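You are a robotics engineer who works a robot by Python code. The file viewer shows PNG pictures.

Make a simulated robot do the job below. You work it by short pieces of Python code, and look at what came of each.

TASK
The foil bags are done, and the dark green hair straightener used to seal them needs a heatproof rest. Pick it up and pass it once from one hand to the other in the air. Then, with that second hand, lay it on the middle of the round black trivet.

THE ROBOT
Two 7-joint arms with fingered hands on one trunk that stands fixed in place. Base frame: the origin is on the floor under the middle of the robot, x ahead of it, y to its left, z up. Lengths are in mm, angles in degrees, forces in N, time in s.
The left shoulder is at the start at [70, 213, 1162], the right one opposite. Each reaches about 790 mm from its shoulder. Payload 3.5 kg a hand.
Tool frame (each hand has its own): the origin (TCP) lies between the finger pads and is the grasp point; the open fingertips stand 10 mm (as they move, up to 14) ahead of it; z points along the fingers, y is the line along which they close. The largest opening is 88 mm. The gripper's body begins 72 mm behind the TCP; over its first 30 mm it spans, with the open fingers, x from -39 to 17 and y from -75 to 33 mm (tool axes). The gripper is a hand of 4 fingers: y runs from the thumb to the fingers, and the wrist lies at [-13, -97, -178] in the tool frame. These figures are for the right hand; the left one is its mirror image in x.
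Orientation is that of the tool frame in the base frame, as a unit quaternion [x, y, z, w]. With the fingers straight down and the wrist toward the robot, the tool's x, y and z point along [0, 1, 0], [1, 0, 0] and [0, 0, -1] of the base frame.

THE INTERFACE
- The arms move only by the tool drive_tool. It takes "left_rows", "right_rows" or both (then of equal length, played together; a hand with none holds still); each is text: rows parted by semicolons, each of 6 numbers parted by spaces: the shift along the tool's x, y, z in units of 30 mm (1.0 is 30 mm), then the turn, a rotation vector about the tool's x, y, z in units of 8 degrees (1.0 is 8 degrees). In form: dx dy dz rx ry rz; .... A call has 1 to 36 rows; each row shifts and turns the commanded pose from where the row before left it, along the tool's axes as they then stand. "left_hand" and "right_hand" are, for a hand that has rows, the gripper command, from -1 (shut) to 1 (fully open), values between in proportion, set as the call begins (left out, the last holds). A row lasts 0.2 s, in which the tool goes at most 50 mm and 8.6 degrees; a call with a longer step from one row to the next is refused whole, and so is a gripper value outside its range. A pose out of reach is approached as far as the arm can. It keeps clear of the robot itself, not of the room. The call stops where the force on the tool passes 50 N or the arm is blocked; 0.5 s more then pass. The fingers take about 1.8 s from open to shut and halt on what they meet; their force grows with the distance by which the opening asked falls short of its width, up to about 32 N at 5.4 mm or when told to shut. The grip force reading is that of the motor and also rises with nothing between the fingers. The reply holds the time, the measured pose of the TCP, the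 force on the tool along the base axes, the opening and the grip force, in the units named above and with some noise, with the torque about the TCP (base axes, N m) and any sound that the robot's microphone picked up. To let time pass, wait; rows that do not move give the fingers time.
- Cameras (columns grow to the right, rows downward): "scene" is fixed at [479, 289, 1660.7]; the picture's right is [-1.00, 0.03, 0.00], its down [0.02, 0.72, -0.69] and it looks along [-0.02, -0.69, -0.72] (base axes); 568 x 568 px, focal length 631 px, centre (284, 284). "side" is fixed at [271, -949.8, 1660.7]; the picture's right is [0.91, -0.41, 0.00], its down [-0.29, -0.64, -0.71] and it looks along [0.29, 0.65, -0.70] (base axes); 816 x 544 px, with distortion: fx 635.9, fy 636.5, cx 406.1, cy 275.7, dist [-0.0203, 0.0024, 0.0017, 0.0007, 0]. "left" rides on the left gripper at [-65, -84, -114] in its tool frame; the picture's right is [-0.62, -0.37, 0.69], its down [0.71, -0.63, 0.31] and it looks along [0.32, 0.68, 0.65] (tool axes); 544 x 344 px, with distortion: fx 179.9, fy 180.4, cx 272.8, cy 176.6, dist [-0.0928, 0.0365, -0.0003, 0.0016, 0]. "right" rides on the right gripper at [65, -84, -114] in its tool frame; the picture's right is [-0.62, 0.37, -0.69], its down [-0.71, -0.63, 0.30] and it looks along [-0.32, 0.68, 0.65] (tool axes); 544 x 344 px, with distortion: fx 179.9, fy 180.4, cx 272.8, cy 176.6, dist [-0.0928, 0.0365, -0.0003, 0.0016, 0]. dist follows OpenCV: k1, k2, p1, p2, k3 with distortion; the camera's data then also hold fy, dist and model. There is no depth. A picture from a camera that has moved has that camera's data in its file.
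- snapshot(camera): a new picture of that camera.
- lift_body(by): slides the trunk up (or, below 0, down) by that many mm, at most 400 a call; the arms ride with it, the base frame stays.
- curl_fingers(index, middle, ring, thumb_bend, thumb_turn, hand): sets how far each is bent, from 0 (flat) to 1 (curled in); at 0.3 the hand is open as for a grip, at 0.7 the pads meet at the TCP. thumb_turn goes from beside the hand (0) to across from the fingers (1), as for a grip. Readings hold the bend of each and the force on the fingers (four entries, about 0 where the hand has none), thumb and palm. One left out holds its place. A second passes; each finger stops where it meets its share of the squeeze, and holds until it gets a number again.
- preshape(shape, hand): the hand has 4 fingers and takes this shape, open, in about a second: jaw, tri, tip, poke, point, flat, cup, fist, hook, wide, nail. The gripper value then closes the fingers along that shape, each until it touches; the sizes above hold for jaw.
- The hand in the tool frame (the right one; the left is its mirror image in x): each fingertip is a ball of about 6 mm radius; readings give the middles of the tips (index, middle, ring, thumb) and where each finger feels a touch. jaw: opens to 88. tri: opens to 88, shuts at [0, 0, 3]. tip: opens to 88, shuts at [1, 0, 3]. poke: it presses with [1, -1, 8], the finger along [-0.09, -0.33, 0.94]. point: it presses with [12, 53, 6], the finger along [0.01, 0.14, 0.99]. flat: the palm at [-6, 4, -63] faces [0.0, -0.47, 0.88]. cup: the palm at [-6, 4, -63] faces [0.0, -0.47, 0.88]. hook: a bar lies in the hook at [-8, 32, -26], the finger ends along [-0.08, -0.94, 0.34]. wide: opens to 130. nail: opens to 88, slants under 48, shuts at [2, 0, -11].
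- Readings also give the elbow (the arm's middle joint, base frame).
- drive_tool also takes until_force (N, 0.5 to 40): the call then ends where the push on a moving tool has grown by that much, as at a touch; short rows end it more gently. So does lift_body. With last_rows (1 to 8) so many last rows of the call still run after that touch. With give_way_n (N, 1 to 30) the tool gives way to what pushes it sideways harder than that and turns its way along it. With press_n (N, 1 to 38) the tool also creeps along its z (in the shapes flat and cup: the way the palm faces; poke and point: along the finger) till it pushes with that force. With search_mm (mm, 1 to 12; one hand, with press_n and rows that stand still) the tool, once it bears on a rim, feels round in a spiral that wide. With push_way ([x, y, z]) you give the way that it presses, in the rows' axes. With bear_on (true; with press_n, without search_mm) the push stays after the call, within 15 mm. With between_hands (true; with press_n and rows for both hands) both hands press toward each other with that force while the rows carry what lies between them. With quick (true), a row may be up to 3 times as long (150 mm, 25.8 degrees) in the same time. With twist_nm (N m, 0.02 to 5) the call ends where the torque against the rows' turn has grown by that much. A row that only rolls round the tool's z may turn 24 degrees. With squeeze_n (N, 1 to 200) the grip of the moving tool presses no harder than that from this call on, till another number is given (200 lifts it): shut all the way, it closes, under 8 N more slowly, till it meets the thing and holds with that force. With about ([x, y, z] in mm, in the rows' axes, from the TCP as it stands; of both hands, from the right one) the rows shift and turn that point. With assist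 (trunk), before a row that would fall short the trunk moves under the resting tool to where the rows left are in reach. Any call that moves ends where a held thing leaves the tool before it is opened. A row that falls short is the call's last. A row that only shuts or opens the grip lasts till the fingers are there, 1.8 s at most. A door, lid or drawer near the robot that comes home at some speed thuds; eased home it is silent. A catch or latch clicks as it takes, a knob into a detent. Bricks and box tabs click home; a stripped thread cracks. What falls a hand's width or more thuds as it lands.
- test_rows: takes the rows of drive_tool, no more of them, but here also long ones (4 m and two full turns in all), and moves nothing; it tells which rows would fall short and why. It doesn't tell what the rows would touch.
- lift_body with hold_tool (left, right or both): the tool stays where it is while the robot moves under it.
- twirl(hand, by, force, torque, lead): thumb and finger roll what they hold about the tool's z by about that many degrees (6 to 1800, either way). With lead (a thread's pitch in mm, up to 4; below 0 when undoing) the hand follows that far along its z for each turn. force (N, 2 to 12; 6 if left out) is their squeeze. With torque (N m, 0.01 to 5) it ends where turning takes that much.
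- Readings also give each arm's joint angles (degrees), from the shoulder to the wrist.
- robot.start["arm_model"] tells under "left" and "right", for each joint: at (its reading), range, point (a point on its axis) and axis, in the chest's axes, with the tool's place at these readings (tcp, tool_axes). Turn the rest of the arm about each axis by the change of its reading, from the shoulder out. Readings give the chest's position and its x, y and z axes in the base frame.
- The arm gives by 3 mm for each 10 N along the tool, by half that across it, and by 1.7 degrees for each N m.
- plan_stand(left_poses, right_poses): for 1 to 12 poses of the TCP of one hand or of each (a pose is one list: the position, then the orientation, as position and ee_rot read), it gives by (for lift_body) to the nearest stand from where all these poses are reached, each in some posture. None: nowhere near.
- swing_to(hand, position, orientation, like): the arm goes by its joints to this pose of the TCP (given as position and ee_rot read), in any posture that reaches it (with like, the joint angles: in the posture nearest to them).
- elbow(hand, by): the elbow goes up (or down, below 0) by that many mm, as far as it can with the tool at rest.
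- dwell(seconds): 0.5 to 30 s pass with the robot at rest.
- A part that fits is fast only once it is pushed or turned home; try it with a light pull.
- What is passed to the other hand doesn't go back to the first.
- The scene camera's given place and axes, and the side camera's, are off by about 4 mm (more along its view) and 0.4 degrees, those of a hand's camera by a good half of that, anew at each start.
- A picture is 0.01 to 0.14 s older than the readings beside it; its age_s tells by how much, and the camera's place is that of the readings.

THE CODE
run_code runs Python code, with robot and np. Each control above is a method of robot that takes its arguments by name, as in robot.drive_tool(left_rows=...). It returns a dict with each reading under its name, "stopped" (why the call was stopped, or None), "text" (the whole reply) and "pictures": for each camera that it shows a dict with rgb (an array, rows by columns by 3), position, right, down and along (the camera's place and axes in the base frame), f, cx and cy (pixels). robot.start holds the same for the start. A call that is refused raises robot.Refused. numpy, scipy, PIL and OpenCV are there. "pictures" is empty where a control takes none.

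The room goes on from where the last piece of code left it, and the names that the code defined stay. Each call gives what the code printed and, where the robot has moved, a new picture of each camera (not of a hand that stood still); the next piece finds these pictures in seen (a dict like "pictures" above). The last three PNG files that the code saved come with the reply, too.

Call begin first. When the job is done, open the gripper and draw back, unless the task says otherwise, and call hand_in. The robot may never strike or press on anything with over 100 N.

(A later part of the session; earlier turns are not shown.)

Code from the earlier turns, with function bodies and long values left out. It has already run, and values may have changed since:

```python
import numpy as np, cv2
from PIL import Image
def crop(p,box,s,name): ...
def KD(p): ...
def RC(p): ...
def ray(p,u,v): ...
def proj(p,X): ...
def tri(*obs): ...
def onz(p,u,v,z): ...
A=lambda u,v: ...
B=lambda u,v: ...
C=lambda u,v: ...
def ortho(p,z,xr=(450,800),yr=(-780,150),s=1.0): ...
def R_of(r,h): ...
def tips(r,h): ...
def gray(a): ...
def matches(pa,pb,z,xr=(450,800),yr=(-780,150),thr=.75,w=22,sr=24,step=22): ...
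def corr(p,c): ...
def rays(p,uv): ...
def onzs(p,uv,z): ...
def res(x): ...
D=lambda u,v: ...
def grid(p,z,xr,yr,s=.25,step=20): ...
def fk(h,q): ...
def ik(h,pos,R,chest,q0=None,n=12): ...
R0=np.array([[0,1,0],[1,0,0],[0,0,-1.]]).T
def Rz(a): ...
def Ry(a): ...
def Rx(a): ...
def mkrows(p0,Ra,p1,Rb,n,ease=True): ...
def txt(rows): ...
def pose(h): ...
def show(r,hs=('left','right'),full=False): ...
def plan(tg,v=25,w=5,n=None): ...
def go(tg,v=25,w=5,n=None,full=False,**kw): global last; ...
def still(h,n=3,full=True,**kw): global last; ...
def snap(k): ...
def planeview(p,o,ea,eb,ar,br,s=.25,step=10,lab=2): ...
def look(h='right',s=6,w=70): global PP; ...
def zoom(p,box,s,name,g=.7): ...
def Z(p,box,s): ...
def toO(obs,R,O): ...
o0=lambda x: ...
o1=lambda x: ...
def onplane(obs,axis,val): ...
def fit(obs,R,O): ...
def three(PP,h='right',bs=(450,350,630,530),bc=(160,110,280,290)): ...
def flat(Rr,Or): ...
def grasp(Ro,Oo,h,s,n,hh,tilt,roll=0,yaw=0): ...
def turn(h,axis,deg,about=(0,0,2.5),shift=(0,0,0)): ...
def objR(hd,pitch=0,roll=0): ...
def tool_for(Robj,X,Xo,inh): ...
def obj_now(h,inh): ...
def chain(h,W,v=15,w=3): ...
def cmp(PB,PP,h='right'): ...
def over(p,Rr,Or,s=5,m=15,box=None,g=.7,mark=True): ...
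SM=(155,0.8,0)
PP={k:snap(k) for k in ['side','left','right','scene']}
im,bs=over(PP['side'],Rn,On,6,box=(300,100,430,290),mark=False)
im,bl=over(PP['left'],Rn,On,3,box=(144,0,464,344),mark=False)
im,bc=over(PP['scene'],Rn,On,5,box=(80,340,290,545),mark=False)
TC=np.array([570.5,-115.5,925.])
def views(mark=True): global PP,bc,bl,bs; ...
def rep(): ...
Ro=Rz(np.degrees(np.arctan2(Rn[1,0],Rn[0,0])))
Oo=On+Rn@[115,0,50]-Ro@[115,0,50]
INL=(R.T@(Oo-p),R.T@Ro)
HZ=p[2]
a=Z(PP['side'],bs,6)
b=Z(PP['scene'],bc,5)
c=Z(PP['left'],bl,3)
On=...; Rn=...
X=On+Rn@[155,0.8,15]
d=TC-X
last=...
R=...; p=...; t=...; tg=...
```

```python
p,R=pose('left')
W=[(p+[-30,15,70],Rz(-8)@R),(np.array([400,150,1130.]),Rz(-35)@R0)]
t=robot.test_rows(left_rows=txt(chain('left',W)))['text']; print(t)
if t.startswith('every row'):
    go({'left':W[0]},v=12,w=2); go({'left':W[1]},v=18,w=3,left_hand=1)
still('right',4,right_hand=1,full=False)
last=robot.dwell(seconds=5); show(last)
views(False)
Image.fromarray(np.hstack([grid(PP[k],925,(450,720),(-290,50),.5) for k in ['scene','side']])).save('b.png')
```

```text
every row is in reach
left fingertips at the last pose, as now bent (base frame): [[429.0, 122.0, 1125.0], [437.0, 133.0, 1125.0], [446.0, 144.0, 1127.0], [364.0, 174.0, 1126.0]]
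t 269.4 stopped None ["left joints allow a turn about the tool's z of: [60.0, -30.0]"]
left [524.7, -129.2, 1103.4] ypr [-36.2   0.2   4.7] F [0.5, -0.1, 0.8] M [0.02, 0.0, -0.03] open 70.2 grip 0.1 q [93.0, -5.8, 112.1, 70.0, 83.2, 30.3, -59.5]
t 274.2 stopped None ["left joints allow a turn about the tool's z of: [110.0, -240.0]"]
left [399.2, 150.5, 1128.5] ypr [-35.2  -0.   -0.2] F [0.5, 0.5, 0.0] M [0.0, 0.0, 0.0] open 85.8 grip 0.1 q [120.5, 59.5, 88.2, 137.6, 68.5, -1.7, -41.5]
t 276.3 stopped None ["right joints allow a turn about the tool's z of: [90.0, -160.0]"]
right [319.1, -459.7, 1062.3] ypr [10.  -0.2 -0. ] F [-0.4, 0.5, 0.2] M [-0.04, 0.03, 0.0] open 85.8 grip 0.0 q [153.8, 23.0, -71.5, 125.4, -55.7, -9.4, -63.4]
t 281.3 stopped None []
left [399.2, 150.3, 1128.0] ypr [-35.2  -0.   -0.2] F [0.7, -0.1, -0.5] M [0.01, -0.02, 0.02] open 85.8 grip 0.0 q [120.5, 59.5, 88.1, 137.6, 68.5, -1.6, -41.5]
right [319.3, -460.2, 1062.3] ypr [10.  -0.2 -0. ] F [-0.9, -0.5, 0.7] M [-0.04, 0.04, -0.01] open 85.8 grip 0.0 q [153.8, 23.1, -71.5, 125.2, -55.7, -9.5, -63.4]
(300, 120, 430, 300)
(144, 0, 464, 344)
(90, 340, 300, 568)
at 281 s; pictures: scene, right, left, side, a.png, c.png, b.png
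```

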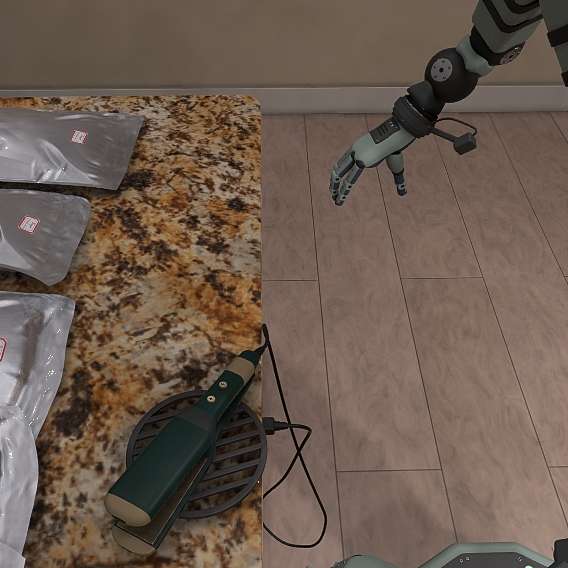

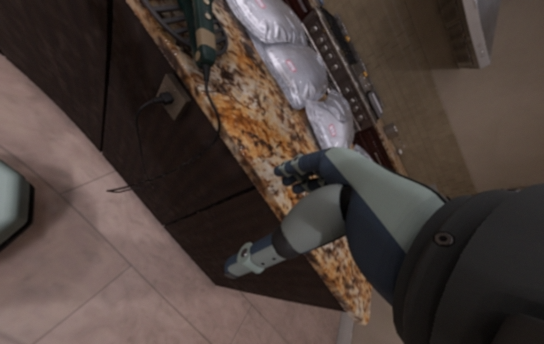

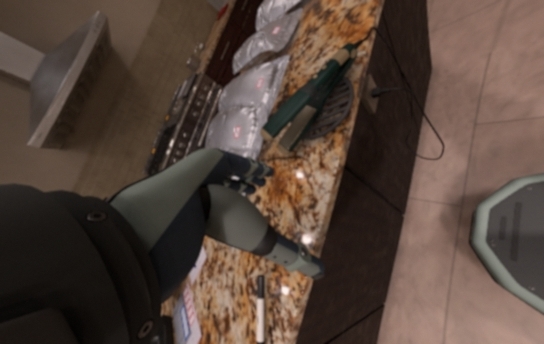

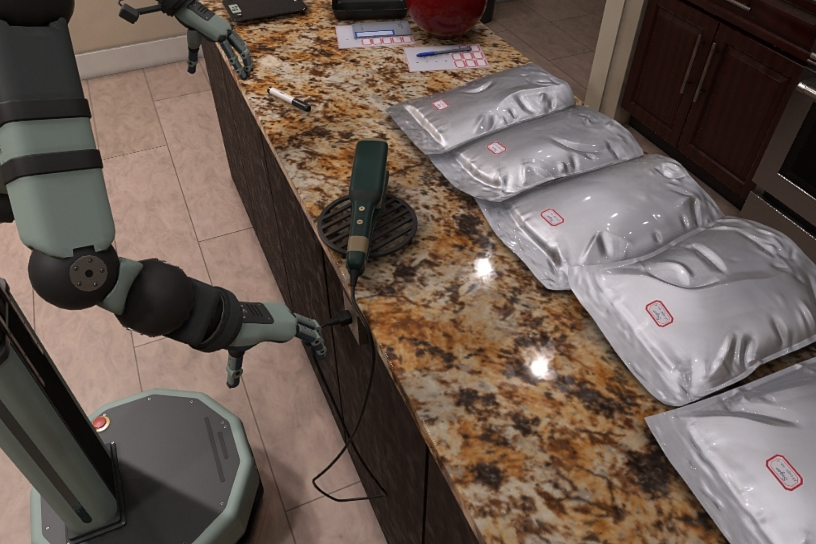

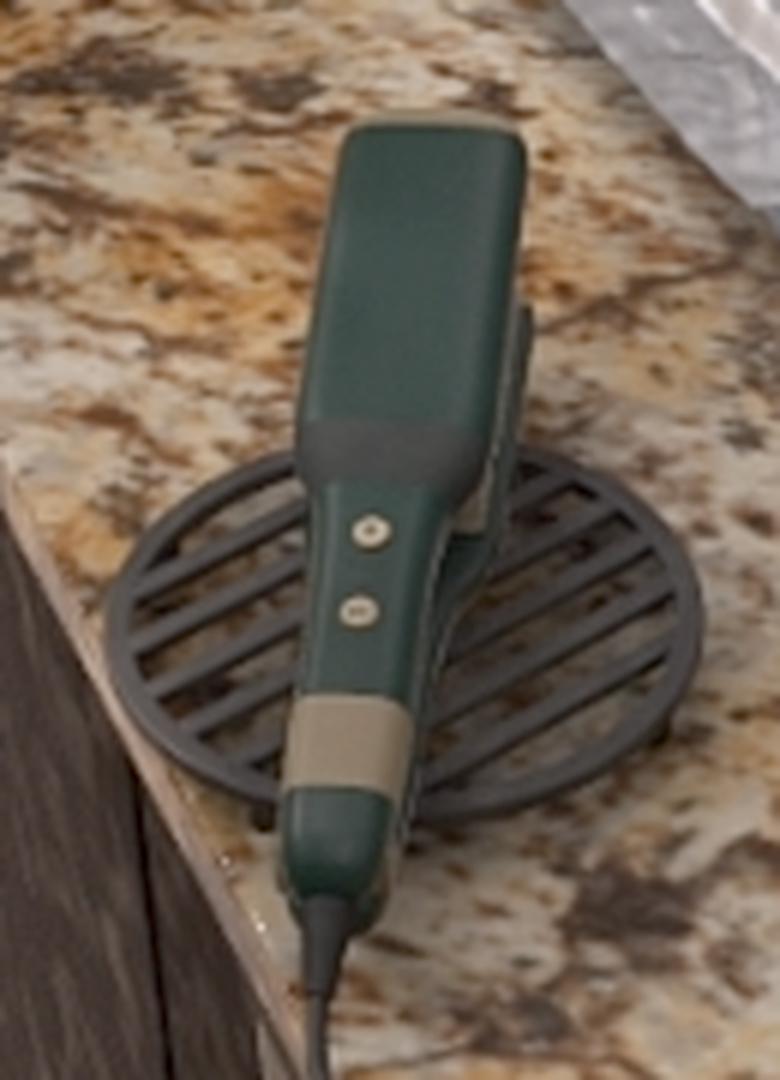

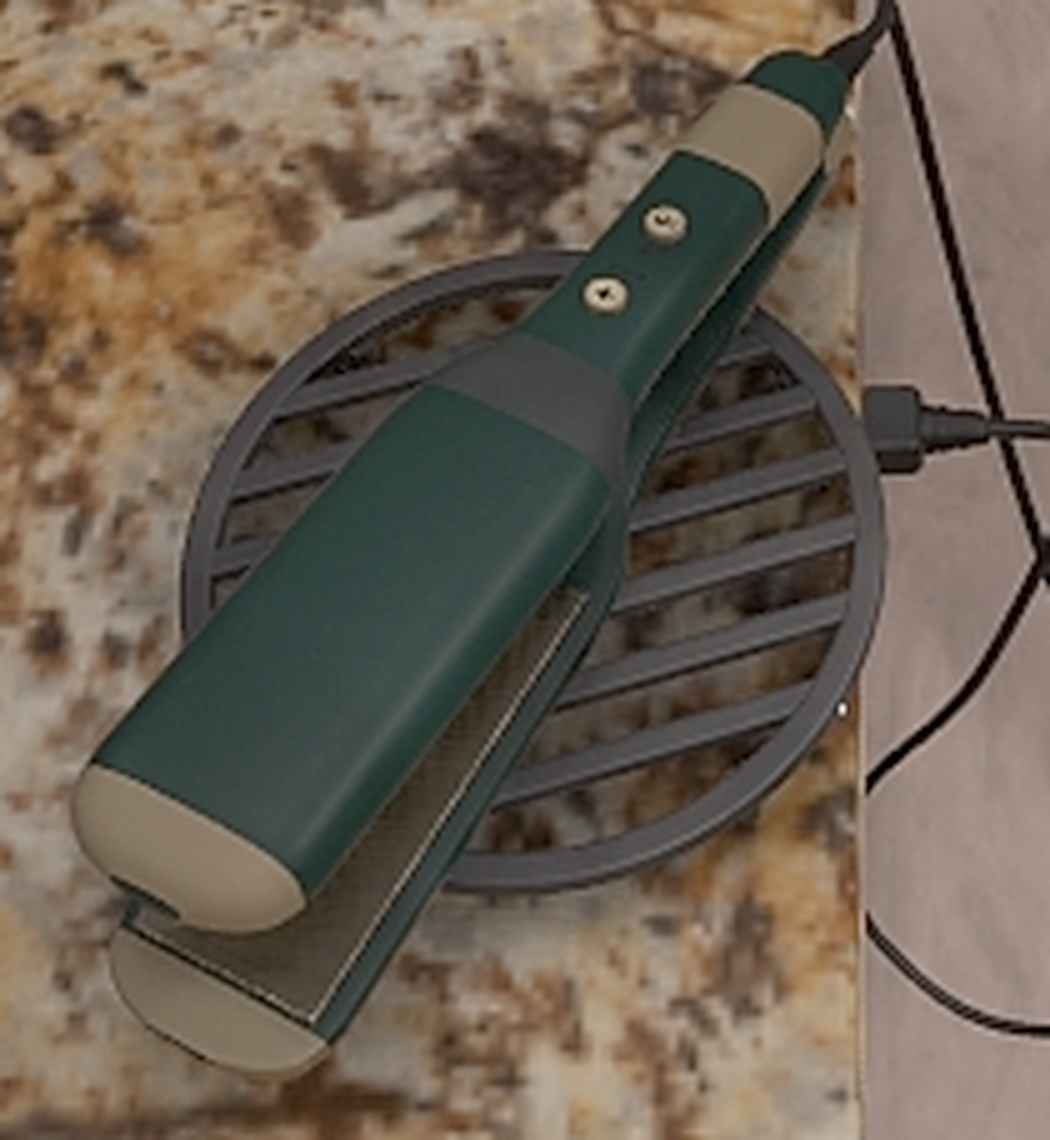

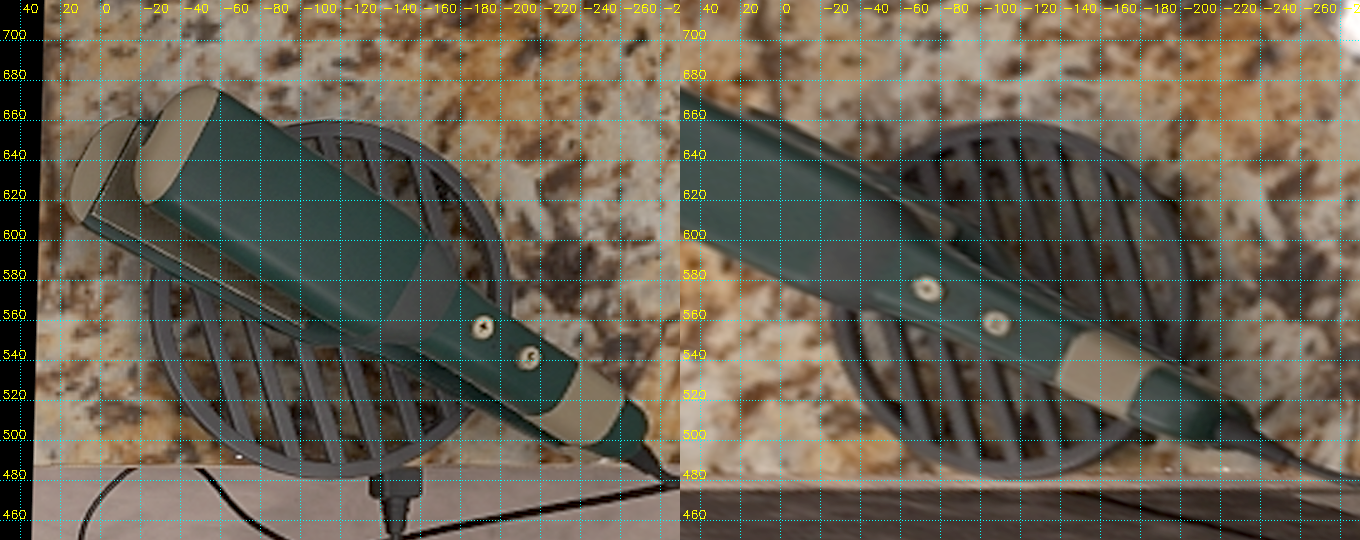

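```python
a=Z(PP['side'],bs,6); b=Z(PP['scene'],bc,5)
Rn,On=fit([('pw',a(358,610)),('plus',a(371,530)),('pl0R',a(484,532)),('root',a(325,895)),('pw',b(664,221)),('plus',b(605,294)),('pl1L',b(313,1019)),('pl0L',b(588,598)),('band1L',b(768,232))],Rz(61),On)
for s in (150,155,162): print(s,On+Rn@[s,0.8,0]-TC)
```

```text
res [ 0.  -0.3  0.1 -0.3 -0.2 -0.   0.5  1.   0.3  0.4 -0.3  0.4 -0.8  0.7  0.5 -0.7  0.5 -1.2]
origin [ 495.  -248.1  929.7] ypr [61.3  1.1  1.2]
150 [-4.1 -0.7  1.9]
155 [-1.7  3.7  1.8]
162 [1.6 9.8 1.6]
at 281 s; pictures: none, as the robot has not moved
```

Request:
hand_in()

```text
Handed in.
```

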